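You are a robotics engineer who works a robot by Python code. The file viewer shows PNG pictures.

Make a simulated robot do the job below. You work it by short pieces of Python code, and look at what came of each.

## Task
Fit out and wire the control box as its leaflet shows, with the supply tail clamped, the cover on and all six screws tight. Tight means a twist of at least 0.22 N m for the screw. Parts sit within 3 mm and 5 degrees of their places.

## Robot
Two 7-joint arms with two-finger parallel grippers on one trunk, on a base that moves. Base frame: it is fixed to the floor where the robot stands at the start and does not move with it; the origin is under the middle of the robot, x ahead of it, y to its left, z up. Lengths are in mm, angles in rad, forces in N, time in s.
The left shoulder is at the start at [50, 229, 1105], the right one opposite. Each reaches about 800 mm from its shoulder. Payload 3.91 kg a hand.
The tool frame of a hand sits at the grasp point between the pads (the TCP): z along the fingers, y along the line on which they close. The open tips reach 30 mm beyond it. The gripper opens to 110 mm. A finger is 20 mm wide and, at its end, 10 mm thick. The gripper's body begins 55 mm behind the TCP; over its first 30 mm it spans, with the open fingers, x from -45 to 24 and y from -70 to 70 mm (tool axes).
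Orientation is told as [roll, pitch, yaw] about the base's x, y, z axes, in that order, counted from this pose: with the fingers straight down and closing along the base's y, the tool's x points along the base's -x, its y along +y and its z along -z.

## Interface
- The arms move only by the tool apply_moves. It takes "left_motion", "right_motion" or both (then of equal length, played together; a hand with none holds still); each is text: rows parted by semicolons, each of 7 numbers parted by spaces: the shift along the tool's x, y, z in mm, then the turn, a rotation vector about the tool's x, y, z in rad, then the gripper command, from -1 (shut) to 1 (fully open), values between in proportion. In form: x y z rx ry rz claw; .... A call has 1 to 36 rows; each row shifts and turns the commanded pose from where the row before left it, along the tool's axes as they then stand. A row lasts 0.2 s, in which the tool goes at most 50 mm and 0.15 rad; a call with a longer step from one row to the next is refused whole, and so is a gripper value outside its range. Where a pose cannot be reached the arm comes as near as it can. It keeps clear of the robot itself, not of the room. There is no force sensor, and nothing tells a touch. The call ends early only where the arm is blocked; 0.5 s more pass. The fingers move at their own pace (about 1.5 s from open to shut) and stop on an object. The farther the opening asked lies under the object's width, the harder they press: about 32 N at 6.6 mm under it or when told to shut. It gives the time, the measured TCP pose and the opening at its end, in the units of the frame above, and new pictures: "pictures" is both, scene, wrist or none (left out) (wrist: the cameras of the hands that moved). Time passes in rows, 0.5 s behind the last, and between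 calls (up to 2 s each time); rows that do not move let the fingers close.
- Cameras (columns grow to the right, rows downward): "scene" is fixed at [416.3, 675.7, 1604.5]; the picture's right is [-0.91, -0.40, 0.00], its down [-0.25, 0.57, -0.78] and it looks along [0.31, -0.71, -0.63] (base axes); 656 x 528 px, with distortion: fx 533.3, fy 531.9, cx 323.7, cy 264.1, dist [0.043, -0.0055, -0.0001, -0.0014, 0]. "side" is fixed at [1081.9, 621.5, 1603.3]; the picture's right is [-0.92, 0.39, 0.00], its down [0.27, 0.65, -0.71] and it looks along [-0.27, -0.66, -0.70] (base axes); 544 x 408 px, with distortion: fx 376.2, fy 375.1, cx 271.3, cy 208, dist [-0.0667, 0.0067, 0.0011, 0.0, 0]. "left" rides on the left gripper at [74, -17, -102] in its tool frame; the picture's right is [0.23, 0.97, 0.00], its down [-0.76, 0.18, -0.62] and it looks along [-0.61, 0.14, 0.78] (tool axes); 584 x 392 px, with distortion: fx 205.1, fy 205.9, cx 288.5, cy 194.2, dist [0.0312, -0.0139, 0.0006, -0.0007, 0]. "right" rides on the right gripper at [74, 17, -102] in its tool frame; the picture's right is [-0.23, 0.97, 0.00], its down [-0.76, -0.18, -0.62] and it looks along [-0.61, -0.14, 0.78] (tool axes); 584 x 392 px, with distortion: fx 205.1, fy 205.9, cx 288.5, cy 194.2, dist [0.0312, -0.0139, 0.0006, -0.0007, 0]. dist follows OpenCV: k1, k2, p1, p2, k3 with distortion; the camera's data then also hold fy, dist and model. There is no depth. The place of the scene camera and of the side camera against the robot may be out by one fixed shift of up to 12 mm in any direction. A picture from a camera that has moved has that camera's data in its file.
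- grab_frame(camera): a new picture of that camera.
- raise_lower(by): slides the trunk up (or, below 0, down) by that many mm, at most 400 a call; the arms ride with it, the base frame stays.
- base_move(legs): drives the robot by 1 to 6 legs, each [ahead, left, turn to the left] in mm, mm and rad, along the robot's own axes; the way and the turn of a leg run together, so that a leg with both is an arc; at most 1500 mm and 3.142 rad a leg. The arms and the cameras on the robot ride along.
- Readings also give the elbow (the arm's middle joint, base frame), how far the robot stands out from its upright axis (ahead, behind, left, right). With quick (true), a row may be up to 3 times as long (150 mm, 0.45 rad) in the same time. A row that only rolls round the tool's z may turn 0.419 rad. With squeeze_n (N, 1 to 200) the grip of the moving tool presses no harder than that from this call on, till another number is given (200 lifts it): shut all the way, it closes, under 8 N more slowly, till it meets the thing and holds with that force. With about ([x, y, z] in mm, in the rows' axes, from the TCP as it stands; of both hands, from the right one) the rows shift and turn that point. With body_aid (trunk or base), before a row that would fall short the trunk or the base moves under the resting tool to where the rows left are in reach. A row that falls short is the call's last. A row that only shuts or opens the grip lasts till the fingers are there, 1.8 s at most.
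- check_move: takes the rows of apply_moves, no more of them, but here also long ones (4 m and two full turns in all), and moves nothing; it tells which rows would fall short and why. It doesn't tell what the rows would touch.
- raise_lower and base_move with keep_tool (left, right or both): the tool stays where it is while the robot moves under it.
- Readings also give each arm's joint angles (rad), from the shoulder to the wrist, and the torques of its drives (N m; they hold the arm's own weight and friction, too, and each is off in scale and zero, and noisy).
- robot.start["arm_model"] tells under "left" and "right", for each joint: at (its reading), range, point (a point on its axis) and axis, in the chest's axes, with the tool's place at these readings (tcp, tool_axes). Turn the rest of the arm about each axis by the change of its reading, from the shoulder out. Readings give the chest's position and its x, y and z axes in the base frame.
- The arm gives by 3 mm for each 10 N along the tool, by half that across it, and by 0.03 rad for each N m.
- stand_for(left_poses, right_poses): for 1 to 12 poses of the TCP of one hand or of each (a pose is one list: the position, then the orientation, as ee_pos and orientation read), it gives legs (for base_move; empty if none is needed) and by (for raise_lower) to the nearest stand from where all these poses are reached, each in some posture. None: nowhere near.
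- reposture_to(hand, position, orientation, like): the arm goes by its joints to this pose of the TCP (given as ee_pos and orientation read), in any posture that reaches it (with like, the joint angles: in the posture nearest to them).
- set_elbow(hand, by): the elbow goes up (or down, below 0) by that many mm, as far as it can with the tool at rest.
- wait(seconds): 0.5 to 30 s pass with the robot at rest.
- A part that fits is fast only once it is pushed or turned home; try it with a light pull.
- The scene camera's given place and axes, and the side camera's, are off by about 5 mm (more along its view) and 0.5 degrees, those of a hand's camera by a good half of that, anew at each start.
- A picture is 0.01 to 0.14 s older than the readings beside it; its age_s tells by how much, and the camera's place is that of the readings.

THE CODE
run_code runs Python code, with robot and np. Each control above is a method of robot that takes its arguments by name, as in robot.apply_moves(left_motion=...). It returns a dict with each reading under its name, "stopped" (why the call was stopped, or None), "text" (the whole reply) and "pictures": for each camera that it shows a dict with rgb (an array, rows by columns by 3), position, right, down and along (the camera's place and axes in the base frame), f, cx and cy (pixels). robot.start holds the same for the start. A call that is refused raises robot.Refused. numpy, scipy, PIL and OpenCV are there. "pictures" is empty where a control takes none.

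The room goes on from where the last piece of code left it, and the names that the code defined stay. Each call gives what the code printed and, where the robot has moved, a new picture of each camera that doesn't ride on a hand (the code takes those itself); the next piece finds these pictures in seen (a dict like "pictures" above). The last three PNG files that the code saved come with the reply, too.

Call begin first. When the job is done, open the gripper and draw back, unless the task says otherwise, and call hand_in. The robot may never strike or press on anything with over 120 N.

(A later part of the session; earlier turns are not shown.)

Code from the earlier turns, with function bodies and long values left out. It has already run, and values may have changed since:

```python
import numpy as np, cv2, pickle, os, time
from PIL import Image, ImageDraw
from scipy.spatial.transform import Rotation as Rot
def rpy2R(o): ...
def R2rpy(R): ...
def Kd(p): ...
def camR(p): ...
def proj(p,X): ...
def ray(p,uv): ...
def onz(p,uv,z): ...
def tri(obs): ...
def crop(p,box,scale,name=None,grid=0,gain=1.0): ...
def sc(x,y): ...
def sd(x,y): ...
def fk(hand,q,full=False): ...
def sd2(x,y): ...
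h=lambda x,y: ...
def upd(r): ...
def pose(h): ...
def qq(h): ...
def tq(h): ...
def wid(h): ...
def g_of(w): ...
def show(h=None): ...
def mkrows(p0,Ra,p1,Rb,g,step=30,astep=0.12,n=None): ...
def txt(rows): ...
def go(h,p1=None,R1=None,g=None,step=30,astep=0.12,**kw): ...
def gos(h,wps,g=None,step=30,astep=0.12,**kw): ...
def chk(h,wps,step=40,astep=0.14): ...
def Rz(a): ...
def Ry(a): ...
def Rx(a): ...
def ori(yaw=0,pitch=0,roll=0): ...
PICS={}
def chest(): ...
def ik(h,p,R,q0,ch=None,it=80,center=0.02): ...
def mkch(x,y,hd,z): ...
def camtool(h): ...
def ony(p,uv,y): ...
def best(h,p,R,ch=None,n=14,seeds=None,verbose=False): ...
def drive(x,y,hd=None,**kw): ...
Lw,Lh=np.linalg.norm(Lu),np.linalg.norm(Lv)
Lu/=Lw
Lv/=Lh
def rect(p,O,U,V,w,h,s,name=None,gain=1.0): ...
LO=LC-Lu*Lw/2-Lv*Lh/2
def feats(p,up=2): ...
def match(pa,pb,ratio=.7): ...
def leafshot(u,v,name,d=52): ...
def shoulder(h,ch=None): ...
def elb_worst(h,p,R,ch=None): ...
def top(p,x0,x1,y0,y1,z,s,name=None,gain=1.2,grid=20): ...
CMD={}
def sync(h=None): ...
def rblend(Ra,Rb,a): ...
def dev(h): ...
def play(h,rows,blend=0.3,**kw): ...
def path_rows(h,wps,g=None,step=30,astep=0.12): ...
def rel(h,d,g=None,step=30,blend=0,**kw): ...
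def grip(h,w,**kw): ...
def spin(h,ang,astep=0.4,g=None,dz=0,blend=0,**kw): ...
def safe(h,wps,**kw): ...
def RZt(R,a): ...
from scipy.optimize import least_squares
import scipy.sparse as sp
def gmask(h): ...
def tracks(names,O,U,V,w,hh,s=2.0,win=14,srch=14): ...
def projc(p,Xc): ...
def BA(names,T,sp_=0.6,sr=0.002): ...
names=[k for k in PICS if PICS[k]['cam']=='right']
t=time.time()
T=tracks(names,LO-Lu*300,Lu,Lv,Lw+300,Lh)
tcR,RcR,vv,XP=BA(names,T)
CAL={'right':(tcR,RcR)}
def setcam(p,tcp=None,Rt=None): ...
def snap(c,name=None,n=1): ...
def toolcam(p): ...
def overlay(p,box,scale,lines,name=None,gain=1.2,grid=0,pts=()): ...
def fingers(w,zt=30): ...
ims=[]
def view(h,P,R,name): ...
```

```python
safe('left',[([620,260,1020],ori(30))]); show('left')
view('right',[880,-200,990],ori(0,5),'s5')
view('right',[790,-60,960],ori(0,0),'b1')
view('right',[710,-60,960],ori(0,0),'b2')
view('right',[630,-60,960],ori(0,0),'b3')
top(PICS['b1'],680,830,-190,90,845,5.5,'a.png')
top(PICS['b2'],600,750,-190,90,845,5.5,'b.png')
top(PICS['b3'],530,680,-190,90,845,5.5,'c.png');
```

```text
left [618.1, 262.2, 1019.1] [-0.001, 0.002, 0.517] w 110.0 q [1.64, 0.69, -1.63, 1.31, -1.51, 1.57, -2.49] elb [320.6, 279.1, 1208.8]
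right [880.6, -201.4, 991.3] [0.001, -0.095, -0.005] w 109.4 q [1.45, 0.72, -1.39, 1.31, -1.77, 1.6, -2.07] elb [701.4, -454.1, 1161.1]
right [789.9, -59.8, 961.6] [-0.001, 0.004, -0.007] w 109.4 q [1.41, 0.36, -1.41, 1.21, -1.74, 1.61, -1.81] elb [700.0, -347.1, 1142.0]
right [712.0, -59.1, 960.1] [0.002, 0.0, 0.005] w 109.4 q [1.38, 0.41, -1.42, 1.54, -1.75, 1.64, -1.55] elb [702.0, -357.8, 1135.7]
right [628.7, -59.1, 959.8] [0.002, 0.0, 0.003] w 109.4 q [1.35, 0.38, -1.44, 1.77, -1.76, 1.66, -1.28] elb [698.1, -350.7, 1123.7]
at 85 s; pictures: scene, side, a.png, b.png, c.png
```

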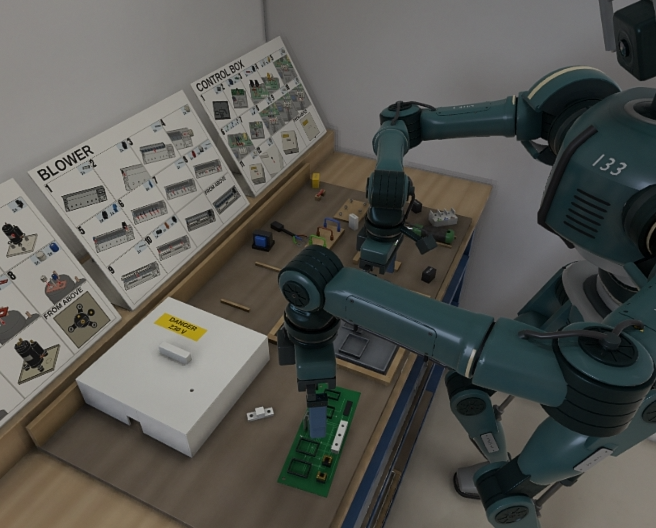

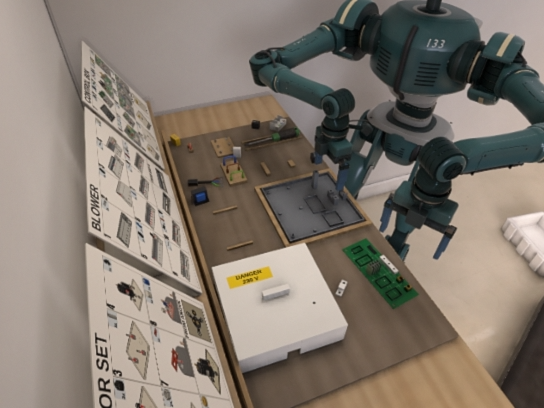

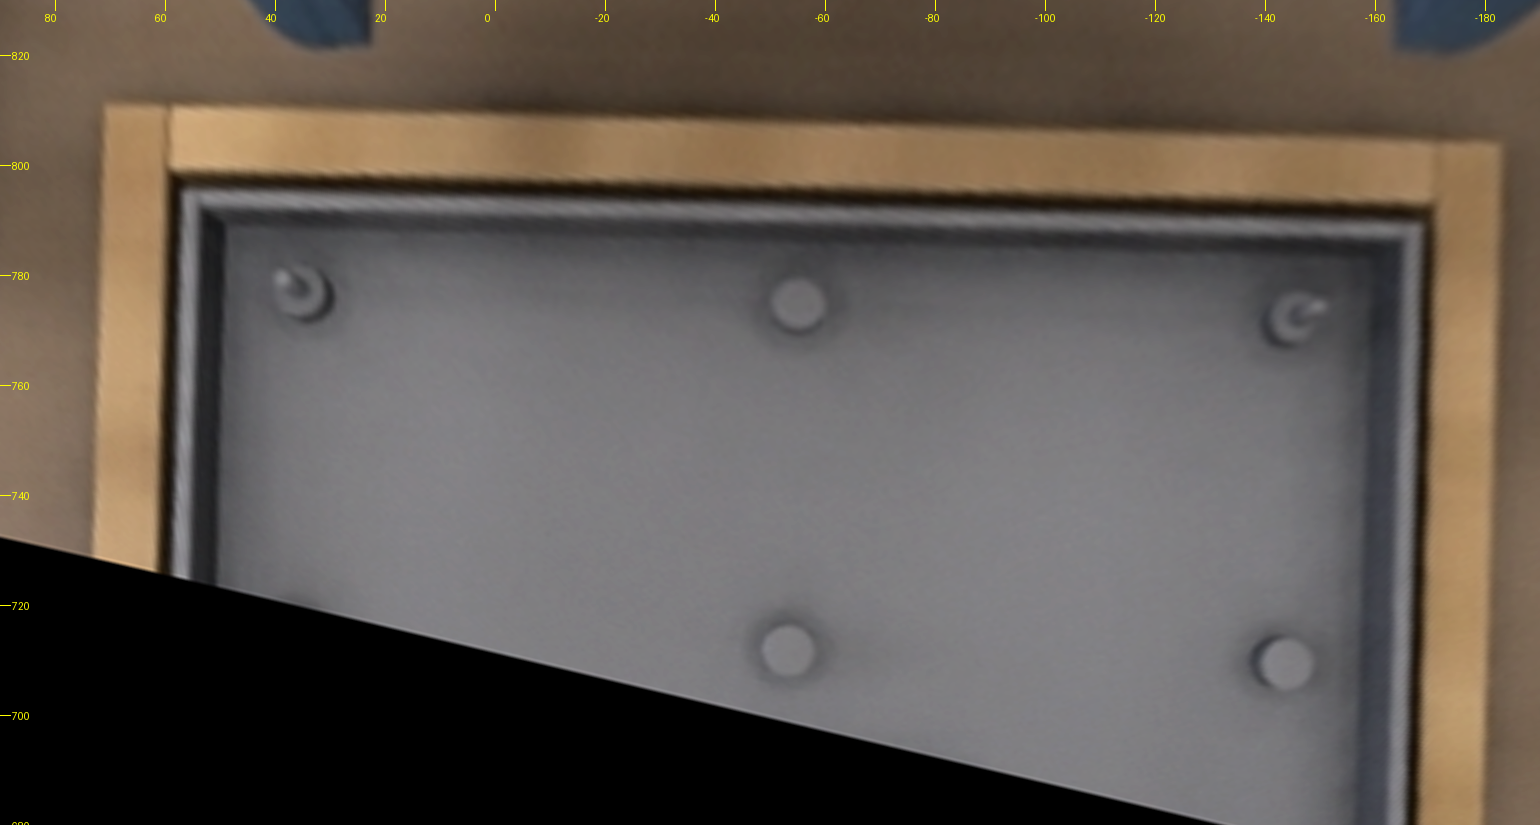

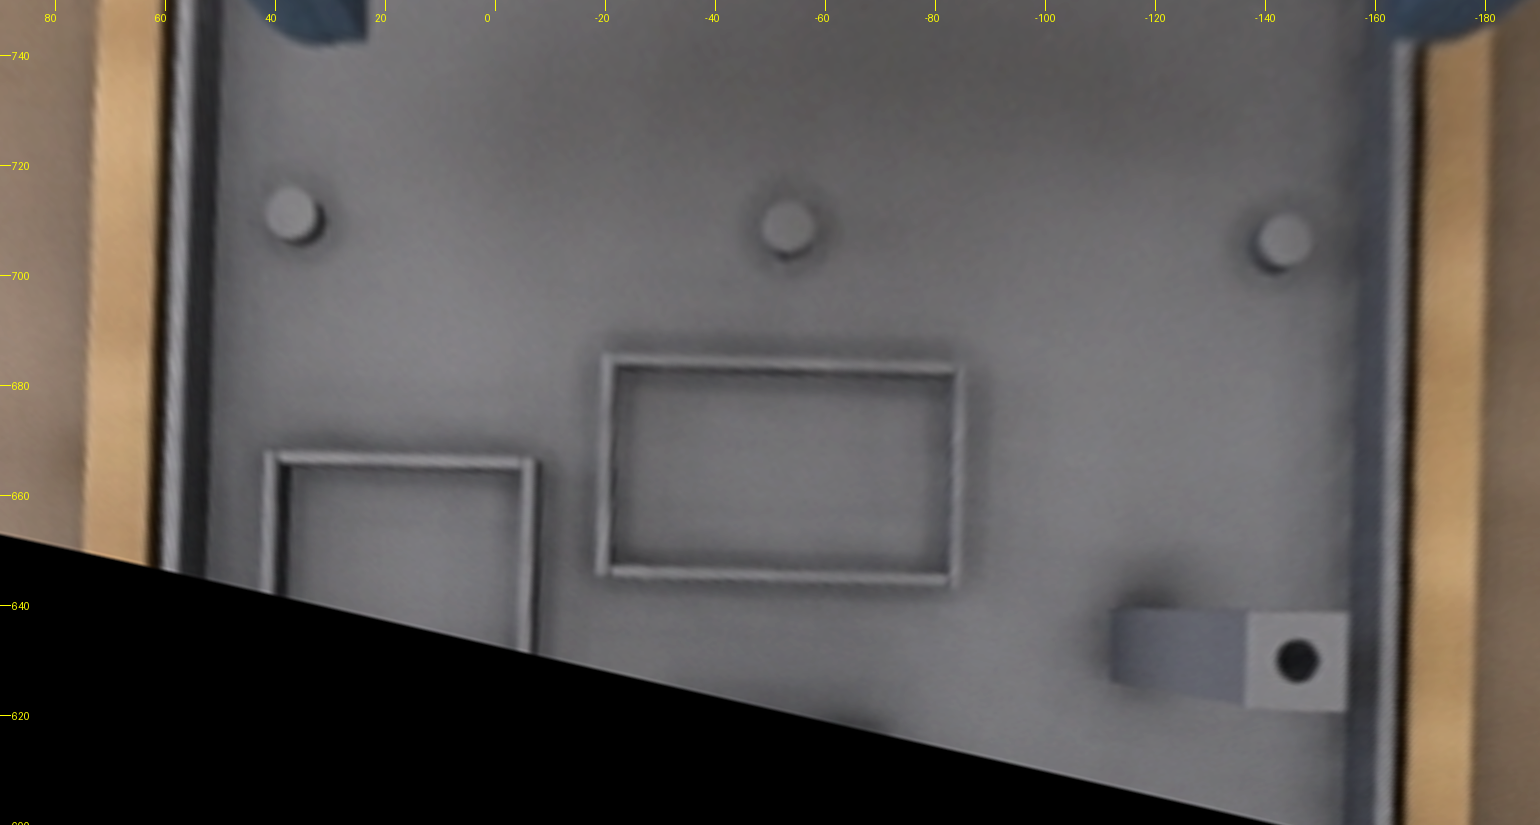

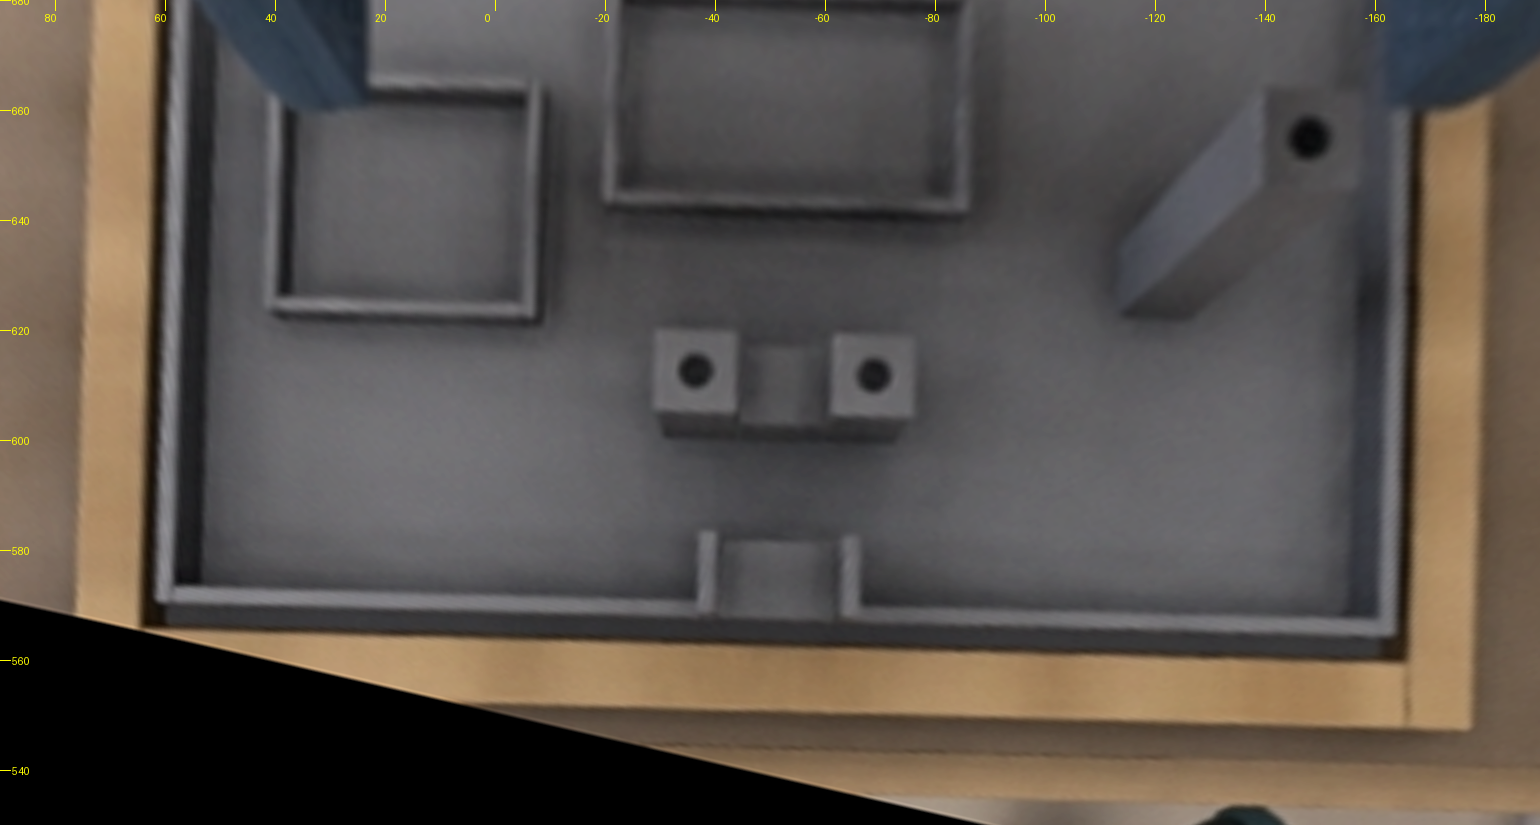

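```python
view('right',[660,-90,960],ori(-90,0),'b4')
view('right',[740,-130,960],ori(-90,0),'b5')
view('right',[720,-60,960],ori(-180,0),'b6')
view('right',[600,-60,960],ori(-180,0),'b7')
top(PICS['b4'],540,810,-190,20,840,5,'a.png')
top(PICS['b6'],640,820,-190,90,840,5.5,'b.png')
top(PICS['b7'],540,720,-190,90,840,5.5,'c.png');
```

```text
right [661.4, -90.5, 960.3] [-0.002, 0.005, -1.576] w 109.4 q [1.27, 0.48, -1.33, 1.81, -1.8, 1.72, 0.19] elb [695.8, -388.3, 1109.3]
right [738.3, -129.4, 961.9] [-0.004, 0.004, -1.573] w 109.4 q [1.29, 0.61, -1.31, 1.67, -1.78, 1.69, -0.07] elb [696.3, -425.3, 1119.9]
right [720.6, -60.3, 958.1] [0.004, -0.001, 3.138] w 109.4 q [1.24, 0.37, -1.23, 1.5, -1.89, 1.76, 1.54] elb [690.9, -356.8, 1097.4]
right [599.9, -61.0, 960.0] [0.004, 0.0, 3.14] w 109.4 q [1.28, 0.34, -1.37, 1.85, -1.81, 1.74, 1.95] elb [688.7, -344.6, 1103.8]
at 94 s; pictures: scene, side, a.png, b.png, c.png
```

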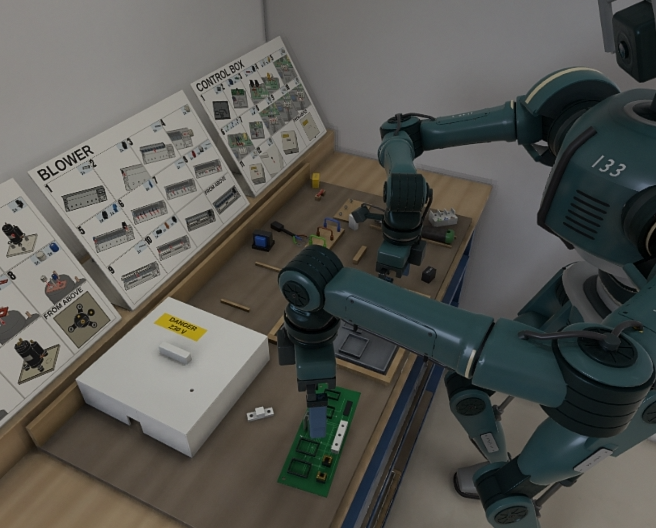

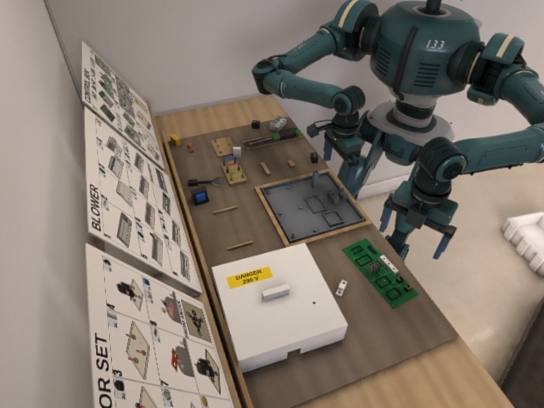

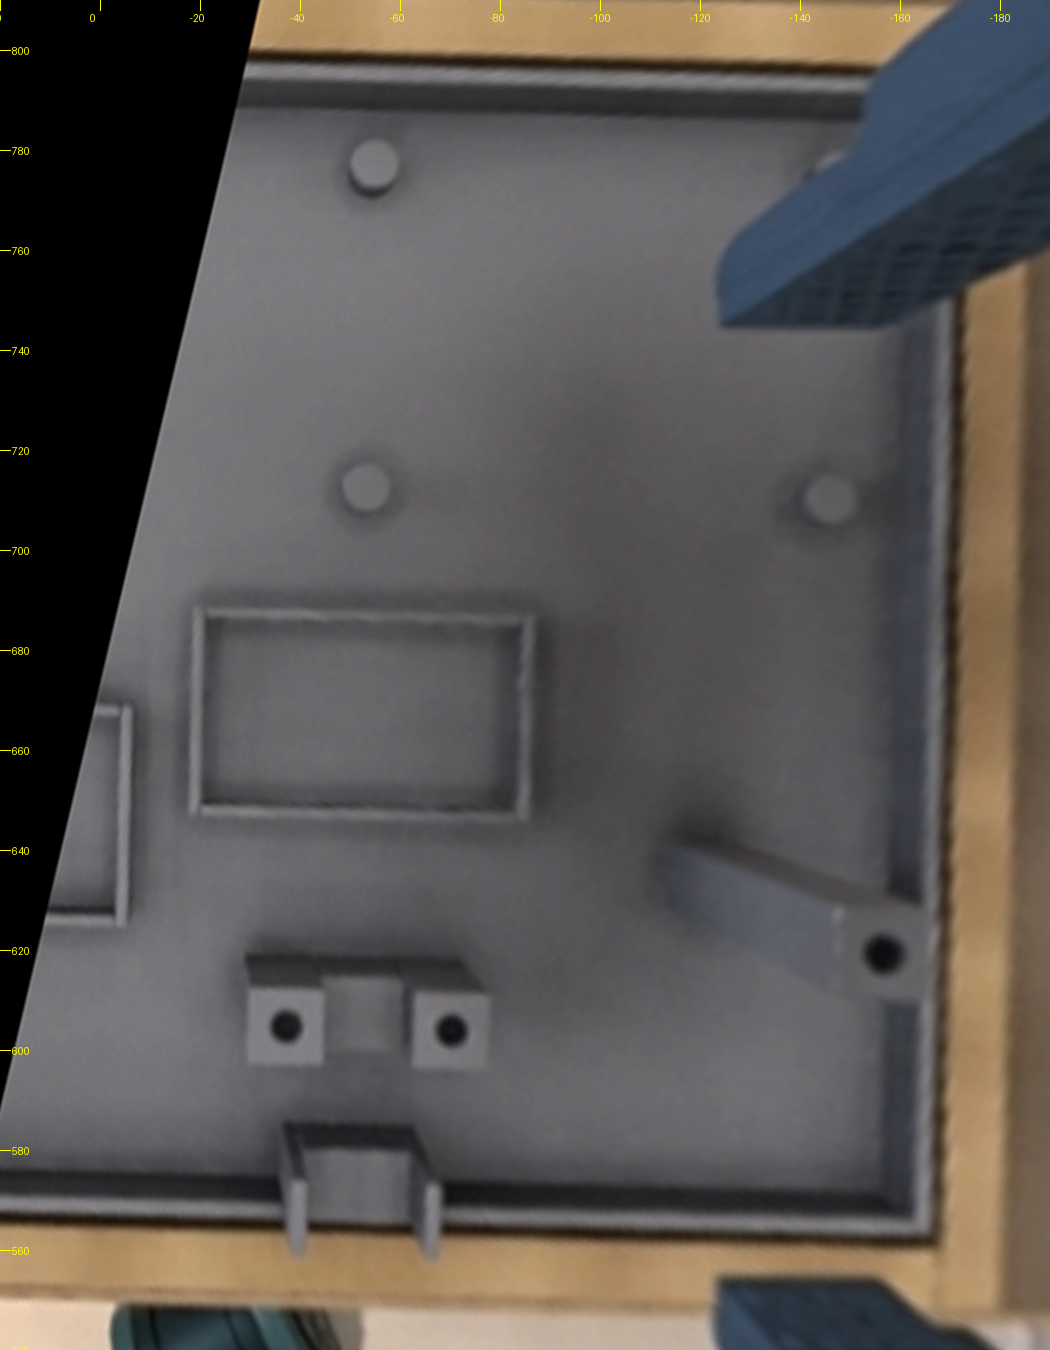

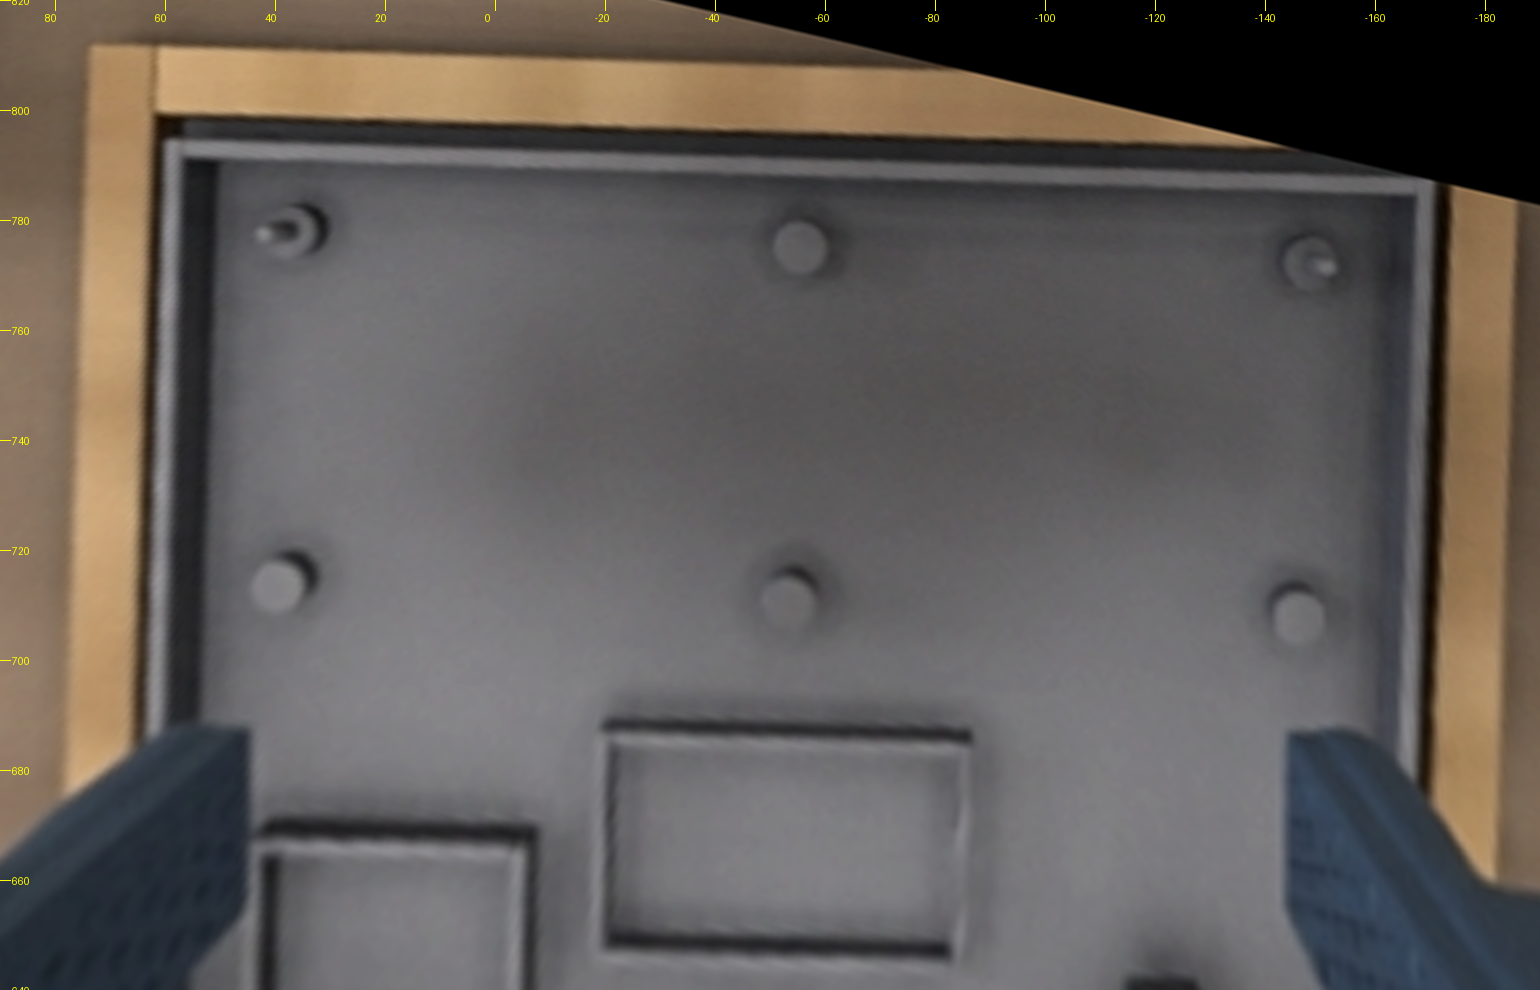

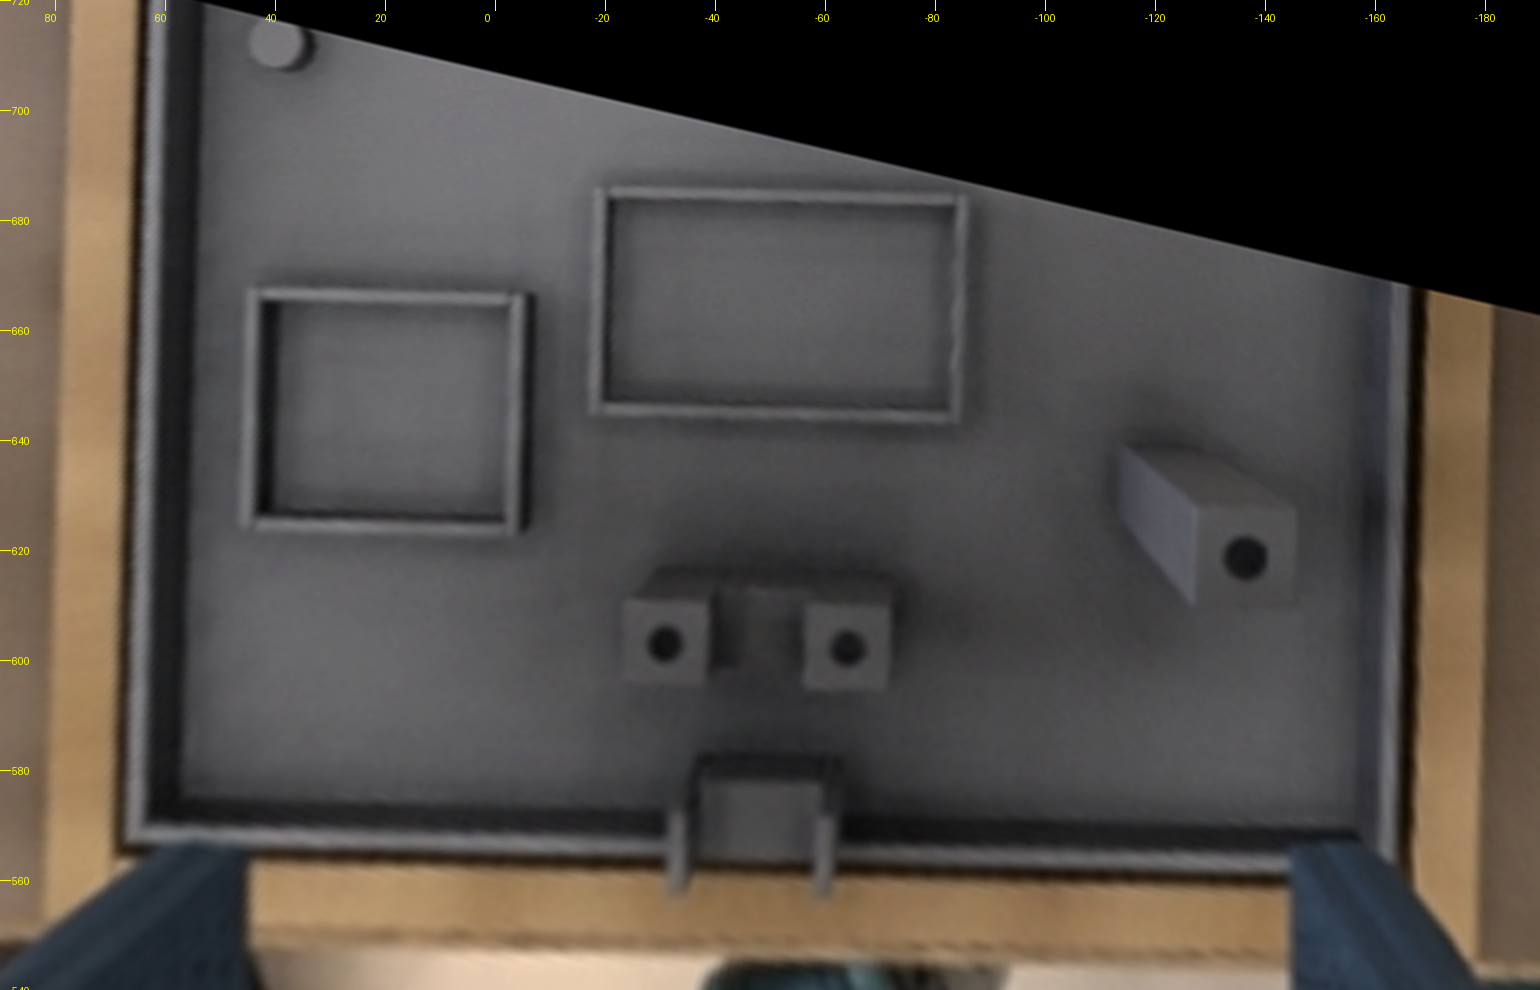

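```python
TV={'b1':(830,90,845,5.5),'b2':(750,90,845,5.5),'b3':(680,90,845,5.5),'b4':(810,20,840,5),'b6':(820,90,840,5.5),'b7':(720,90,840,5.5)}
def tuv(n,px,py,tv=None):
    x1,y1,z,s=tv or TV[n]; return proj(PICS[n],[x1-py/s,y1-px/s,z])[0]
def miniBA(F,sp_=0.5,sr=0.0015,spx=0.4,verbose=True,apply=False):
    names=sorted({n for k in F for n,_ in F[k]}); keys=list(F)
    X0=np.array([tri([(PICS[n],uv) for n,uv in F[k]])[0] for k in keys])
    def cam(n,v):
        p=PICS[n]; dR=Rot.from_rotvec(v[3:]/200).as_matrix(); return p['tcp']+v[:3]+dR@(p['position']-p['tcp']),dR@camR(p)
    def f(x):
        v=x[:6*len(names)].reshape(-1,6); X=x[6*len(names):].reshape(-1,3); r=[]
        C={n:cam(n,v[i]) for i,n in enumerate(names)}
        for j,k in enumerate(keys):
            for n,uv in F[k]: r+=list((projc(PICS[n],((X[j]-C[n][0])@C[n][1])[None])[0]-uv)/spx)
        return np.r_[r,v[:,:3].ravel()/sp_,v[:,3:].ravel()/200/sr]
    s=least_squares(f,np.r_[np.zeros(6*len(names)),X0.ravel()])
    v=s.x[:6*len(names)].reshape(-1,6); X=s.x[6*len(names):].reshape(-1,3); i=0; out={}
    for j,k in enumerate(keys):
        m=2*len(F[k]); e=np.abs(s.fun[i:i+m]).max()*spx; i+=m; out[k]=X[j]
        if verbose: print(k,X[j].round(2),'n',m//2,'maxerr',round(e,2))
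    if verbose:
        for i,n in enumerate(names): print('  ',n,v[i,:3].round(2),np.degrees(v[i,3:]/200).round(2))
    if apply:
        for i,n in enumerate(names):
            p=PICS[n]; p['tcp']=p['tcp']+v[i,:3]; p['Rt']=Rot.from_rotvec(v[i,3:]/200).as_matrix()@p['Rt']; setcam(p)
    return out
raw={
'so_far_mid':{'b1':(798,303),'b4':(374,164),'b6':(800,247)},
'so_near_mid':{'b1':(788,650),'b2':(788,227),'b4':(366,487),'b6':(788,602)},
'so_near_R':{'b1':(1287,663),'b2':(1285,239),'b4':(831,498),'b6':(1299,616)},
'so_near_L':{'b2':(293,213),'b6':(277,586),'b7':(276,42)},
'pinL_tip':{'b1':(282,279),'b6':(264,234)},
'pinR_tip':{'b1':(1319,305),'b6':(1328,267)},
'post':{'b2':(1297,661),'b3':(1308,137),'b4':(883,954),'b7':(1245,558)},
'clampL':{'b3':(695,370),'b4':(286,1026),'b7':(665,643)},
'clampR':{'b3':(874,375),'b4':(451,1030),'b7':(848,648)},
'tb_FL':{'b2':(609,360),'b4':(200,612),'b6':(607,737),'b7':(602,192)},
'tb_FR':{'b2':(959,372),'b4':(530,620),'b6':(965,748),'b7':(962,201)},
'tb_NL':{'b2':(603,570),'b3':(608,196),'b4':(195,809),'b7':(596,408)},
'tb_NR':{'b2':(953,580),'b3':(963,205),'b4':(524,815),'b7':(955,417)},
'tr_FL':{'b2':(271,457),'b6':(257,846),'b7':(255,294)},
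'tr_FR':{'b2':(528,463),'b3':(536,86),'b4':(127,712),'b6':(520,852),'b7':(518,299)},
'tr_NL':{'b3':(271,303),'b7':(247,524)},
'tr_NR':{'b3':(529,309),'b4':(122,920),'b7':(512,528)},
'rim_NL':{'b3':(164,595),'b7':(131,834)},
'rim_NR':{'b3':(1388,627),'b4':(925,1227),'b7':(1388,864)},
'rim_FL':{'b1':(190,195),'b6':(174,148)},
'rim_FR':{'b1':(1414,231),'b6':(1424,187)},
'fr_FL':{'b1':(104,104),'b6':(90,44)},
'crL_far':{'b3':(708,533),'b4':(299,1180),'b7':(677,812)},
'crR_far':{'b3':(851,537),'b4':(433,1184),'b7':(826,815)},
'postfoot':{'b2':(1112,681),'b3':(1122,317),'b4':(667,903),'b7':(1119,508)},
'saddle':{'b3':(783,345),'b4':(362,975),'b7':(770,590)},
'cradle':{'b3':(779,541),'b4':(360,1148),'b7':(758,779)},
}
F={k:[(n,tuv(n,*v)) for n,v in d.items()] for k,d in raw.items()}
BX=miniBA(F,apply=True)
```

```text
so_far_mid [775.66 -55.23 839.85] n 3 maxerr 0.34
so_near_mid [711.09 -53.45 839.68] n 4 maxerr 0.16
so_near_R [ 708.72 -146.15  840.18] n 4 maxerr 0.08
so_near_L [713.53  39.31 839.19] n 3 maxerr 0.46
pinL_tip [778.25  37.98 847.01] n 2 maxerr 0.12
pinR_tip [ 772.94 -148.19  848.89] n 2 maxerr 0.29
post [ 632.59 -122.17  895.64] n 4 maxerr 0.19
clampL [609.62 -35.69 858.7 ] n 3 maxerr 0.05
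clampR [608.75 -66.08 858.51] n 3 maxerr 0.17
tb_FL [686.11 -20.14 839.07] n 4 maxerr 0.17
tb_FR [684.27 -85.85 839.36] n 4 maxerr 0.36
tb_NL [646.79 -19.09 839.84] n 4 maxerr 0.19
tb_NR [645.12 -84.65 839.94] n 4 maxerr 0.43
tr_FL [667.54  42.03 841.54] n 3 maxerr 0.15
tr_FR [666.49  -5.58 841.66] n 5 maxerr 0.23
tr_NL [626.11  42.9  842.41] n 2 maxerr 0.01
tr_NR [625.16  -4.55 841.86] n 3 maxerr 0.08
rim_NL [572.18  60.92 846.23] n 2 maxerr 0.29
rim_NR [ 566.31 -160.92  845.83] n 3 maxerr 0.16
rim_FL [793.38  54.53 846.34] n 2 maxerr 0.2
rim_FR [ 786.76 -165.85  847.1 ] n 2 maxerr 0.01
fr_FL [812.21  73.04 840.83] n 2 maxerr 0.09
crL_far [581.78 -37.92 859.47] n 3 maxerr 0.15
crR_far [581.08 -62.35 859.28] n 3 maxerr 0.15
postfoot [ 626.24 -116.3   832.76] n 4 maxerr 0.79
saddle [616.19 -51.32 849.23] n 3 maxerr 0.72
cradle [581.96 -50.45 847.02] n 3 maxerr 0.79
   b1 [-0.46 -0.01 -0.14] [-0.02  0.03 -0.01]
   b2 [ 0.33 -0.05  0.37] [ 0.   -0.04  0.09]
   b3 [0.33 0.95 0.03] [ 0.07 -0.01 -0.01]
   b4 [-1.31 -0.07 -0.2 ] [ 0.    0.08 -0.08]
   b6 [ 0.4  -0.08 -0.23] [-0.   -0.03  0.07]
   b7 [ 0.72 -0.74  0.17] [-0.06 -0.04 -0.05]
at 94 s; pictures: none, as the robot has not moved
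```

```python
BO=np.array([679.7,-52.7,0]); BY=-1.55
def B(bx,by,z): return BO+Rz(BY)@np.array([bx,by,z])
def toB(X): return Rz(BY).T@(np.array(X)-BO)
for k,v in BX.items(): print(k,toB(v).round(1),end='; ')
print()
view('right',[640,-250,960],ori(0,0),'s6')
vs=[([650,215,950],ori(0,0)),([640,230,960],ori(45,10)),([620,260,950],ori(90,0)),([600,230,950],ori(135,0)),([590,215,950],ori(180,0)),([600,190,960],Rx(-15)@ori(225,0)),([610,170,960],Ry(-15)@ori(260,0)),([640,215,950],Ry(-25)@ori(170,0)),([620,230,950],Rx(25)@ori(80,0)),([660,215,950],Ry(15)@ori(10,0))]
for i,(P,R) in enumerate(vs): view('left',P,R,'calL%d'%i)
ims=[np.array(PICS[k]['rgb'][:240]) for k in PICS if k.startswith('calL')]
while len(ims)%3: ims.append(ims[0]*0)
Image.fromarray(np.vstack([np.hstack(ims[i:i+3]) for i in range(0,len(ims),3)])).save('a.png')
```

```text
so_far_mid [9.600e+01 1.000e-01 8.398e+02]; so_near_mid [3.140e+01 1.000e-01 8.397e+02]; so_near_R [ 31.5 -92.6 840.2]; so_near_L [ 31.3  92.9 839.2]; pinL_tip [ 96.1  93.3 847. ]; pinR_tip [ 95.8 -92.9 848.9]; post [-45.2 -70.7 895.6]; clampL [-70.5  15.1 858.7]; clampR [-70.6 -15.3 858.5]; tb_FL [  5.5  32.7 839.1]; tb_FR [  5.5 -33.  839.4]; tb_NL [-33.8  32.7 839.8]; tb_NR [-33.7 -32.9 839.9]; tr_FL [-14.7  94.4 841.5]; tr_FR [-14.5  46.7 841.7]; tr_NL [-56.2  94.1 842.4]; tr_NR [-55.8  46.7 841.9]; rim_NL [-110.6  110.7  846.2]; rim_NR [-110.4 -111.2  845.8]; rim_FL [110.7 110.3 846.3]; rim_FR [ 110.1 -110.2  847.1]; fr_FL [129.1 129.3 840.8]; crL_far [-98.3  12.1 859.5]; crR_far [-98.3 -12.3 859.3]; postfoot [-51.7 -65.  832.8]; saddle [-6.350e+01 -3.000e-01  8.492e+02]; cradle [-9.78e+01 -4.00e-01  8.47e+02]; 
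NOT REACHABLE right hand would fall short: row 11, 12, 13, 14, 15, 16, 17, 18, 19, 20, 21, 22, 23 (row 11: joint 3, 7 at its end (1 is at the shoulder); short by 8.0 mm and 0.122 rad; another posture of the arm reaches the last pose; with body_aid the robot looks for a place from which the rows are in reach)
left [649.1, 216.8, 948.2] [0.001, 0.004, 0.0] w 110.0 q [1.53, 0.56, -1.65, 1.26, -1.57, 1.47, -2.92] elb [354.7, 260.1, 1171.9]
left [639.0, 229.2, 960.4] [0.002, -0.176, 0.793] w 110.0 q [1.52, 0.67, -1.65, 1.46, -1.76, 1.38, -2.02] elb [324.3, 277.4, 1180.8]
left [620.2, 259.1, 951.6] [0.0, -0.007, 1.574] w 110.0 q [1.48, 0.68, -1.58, 1.3, -1.62, 1.5, -1.43] elb [321.8, 278.3, 1166.2]
left [600.0, 229.9, 948.9] [-0.004, -0.001, 2.36] w 110.0 q [1.46, 0.73, -1.57, 1.47, -1.65, 1.49, -0.53] elb [306.3, 288.0, 1163.5]
left [589.5, 214.0, 950.6] [-0.004, 0.002, -3.141] w 110.0 q [1.44, 0.76, -1.54, 1.56, -1.67, 1.51, 0.32] elb [300.2, 292.1, 1161.2]
left [600.4, 189.0, 959.9] [0.188, -0.188, -2.374] w 110.0 q [1.38, 0.73, -1.44, 1.44, -1.45, 1.5, 0.99] elb [303.9, 285.5, 1149.7]
left [612.0, 170.4, 961.4] [0.259, 0.042, -1.74] w 110.0 q [1.4, 0.79, -1.51, 1.77, -1.82, 1.31, 1.9] elb [287.1, 291.9, 1156.6]
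left [639.3, 215.3, 950.4] [-0.082, 0.428, 2.945] w 110.0 q [1.44, 0.84, -1.63, 1.67, -1.84, 1.02, 0.23] elb [273.2, 297.3, 1166.7]
left [620.1, 229.6, 949.6] [0.082, -0.43, 1.375] w 110.0 q [1.65, 0.56, -1.92, 1.53, -1.88, 1.48, -1.21] elb [355.4, 261.0, 1212.1]
left [659.6, 215.1, 950.4] [0.044, 0.257, 0.18] w 110.0 q [1.54, 0.31, -1.77, 0.86, -1.44, 1.66, -2.92] elb [413.3, 208.8, 1181.0]
at 116 s; pictures: scene, side, a.png
```

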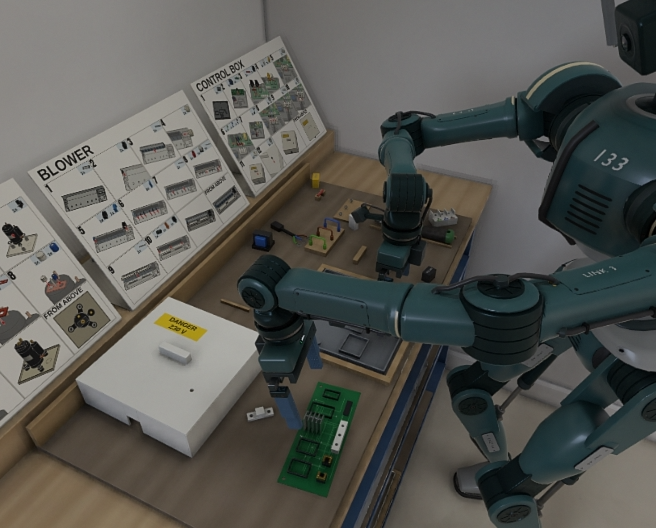

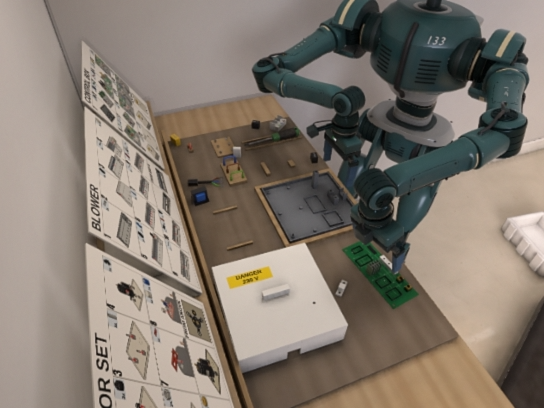

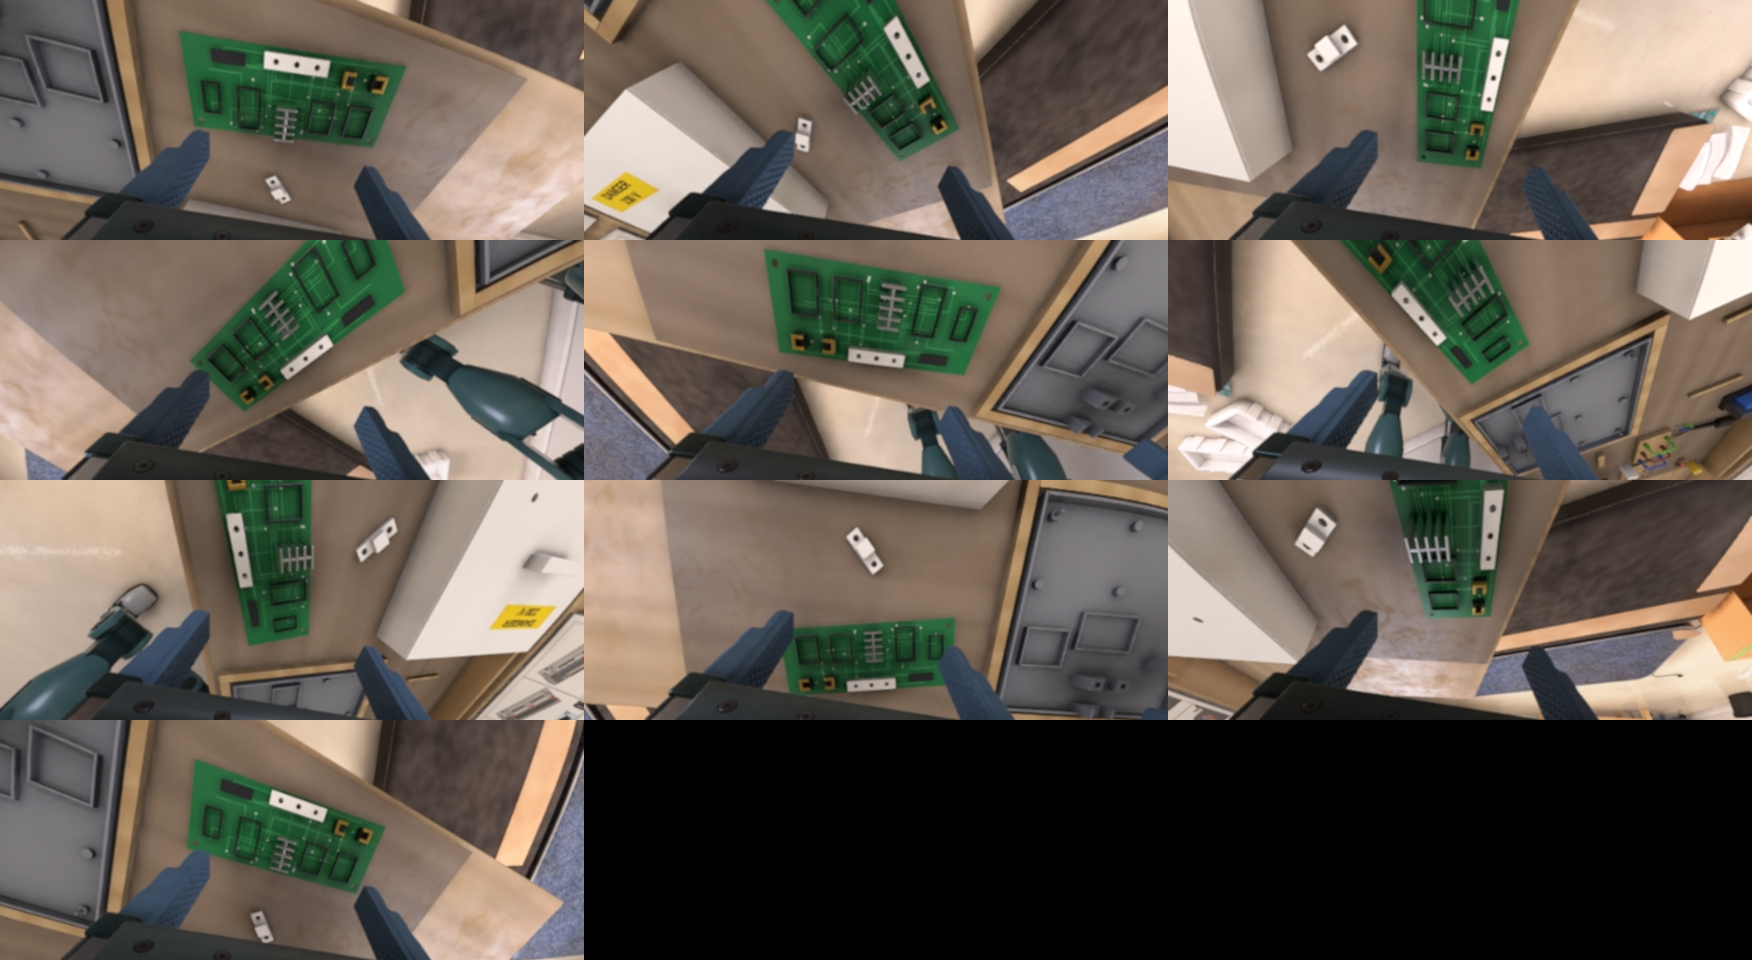

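```python
namesL=[k for k in PICS if k.startswith('calL')]
ims=[np.array(top(PICS[n],560,770,90,340,832,2.3,None)) for n in namesL[:9]]
Image.fromarray(np.vstack([np.hstack(ims[i:i+3]) for i in range(0,9,3)])).save('a.png')
top(PICS['calL4'],565,695,100,330,832,7,'b.png');
```

```text
at 116 s; pictures: a.png, b.png
```

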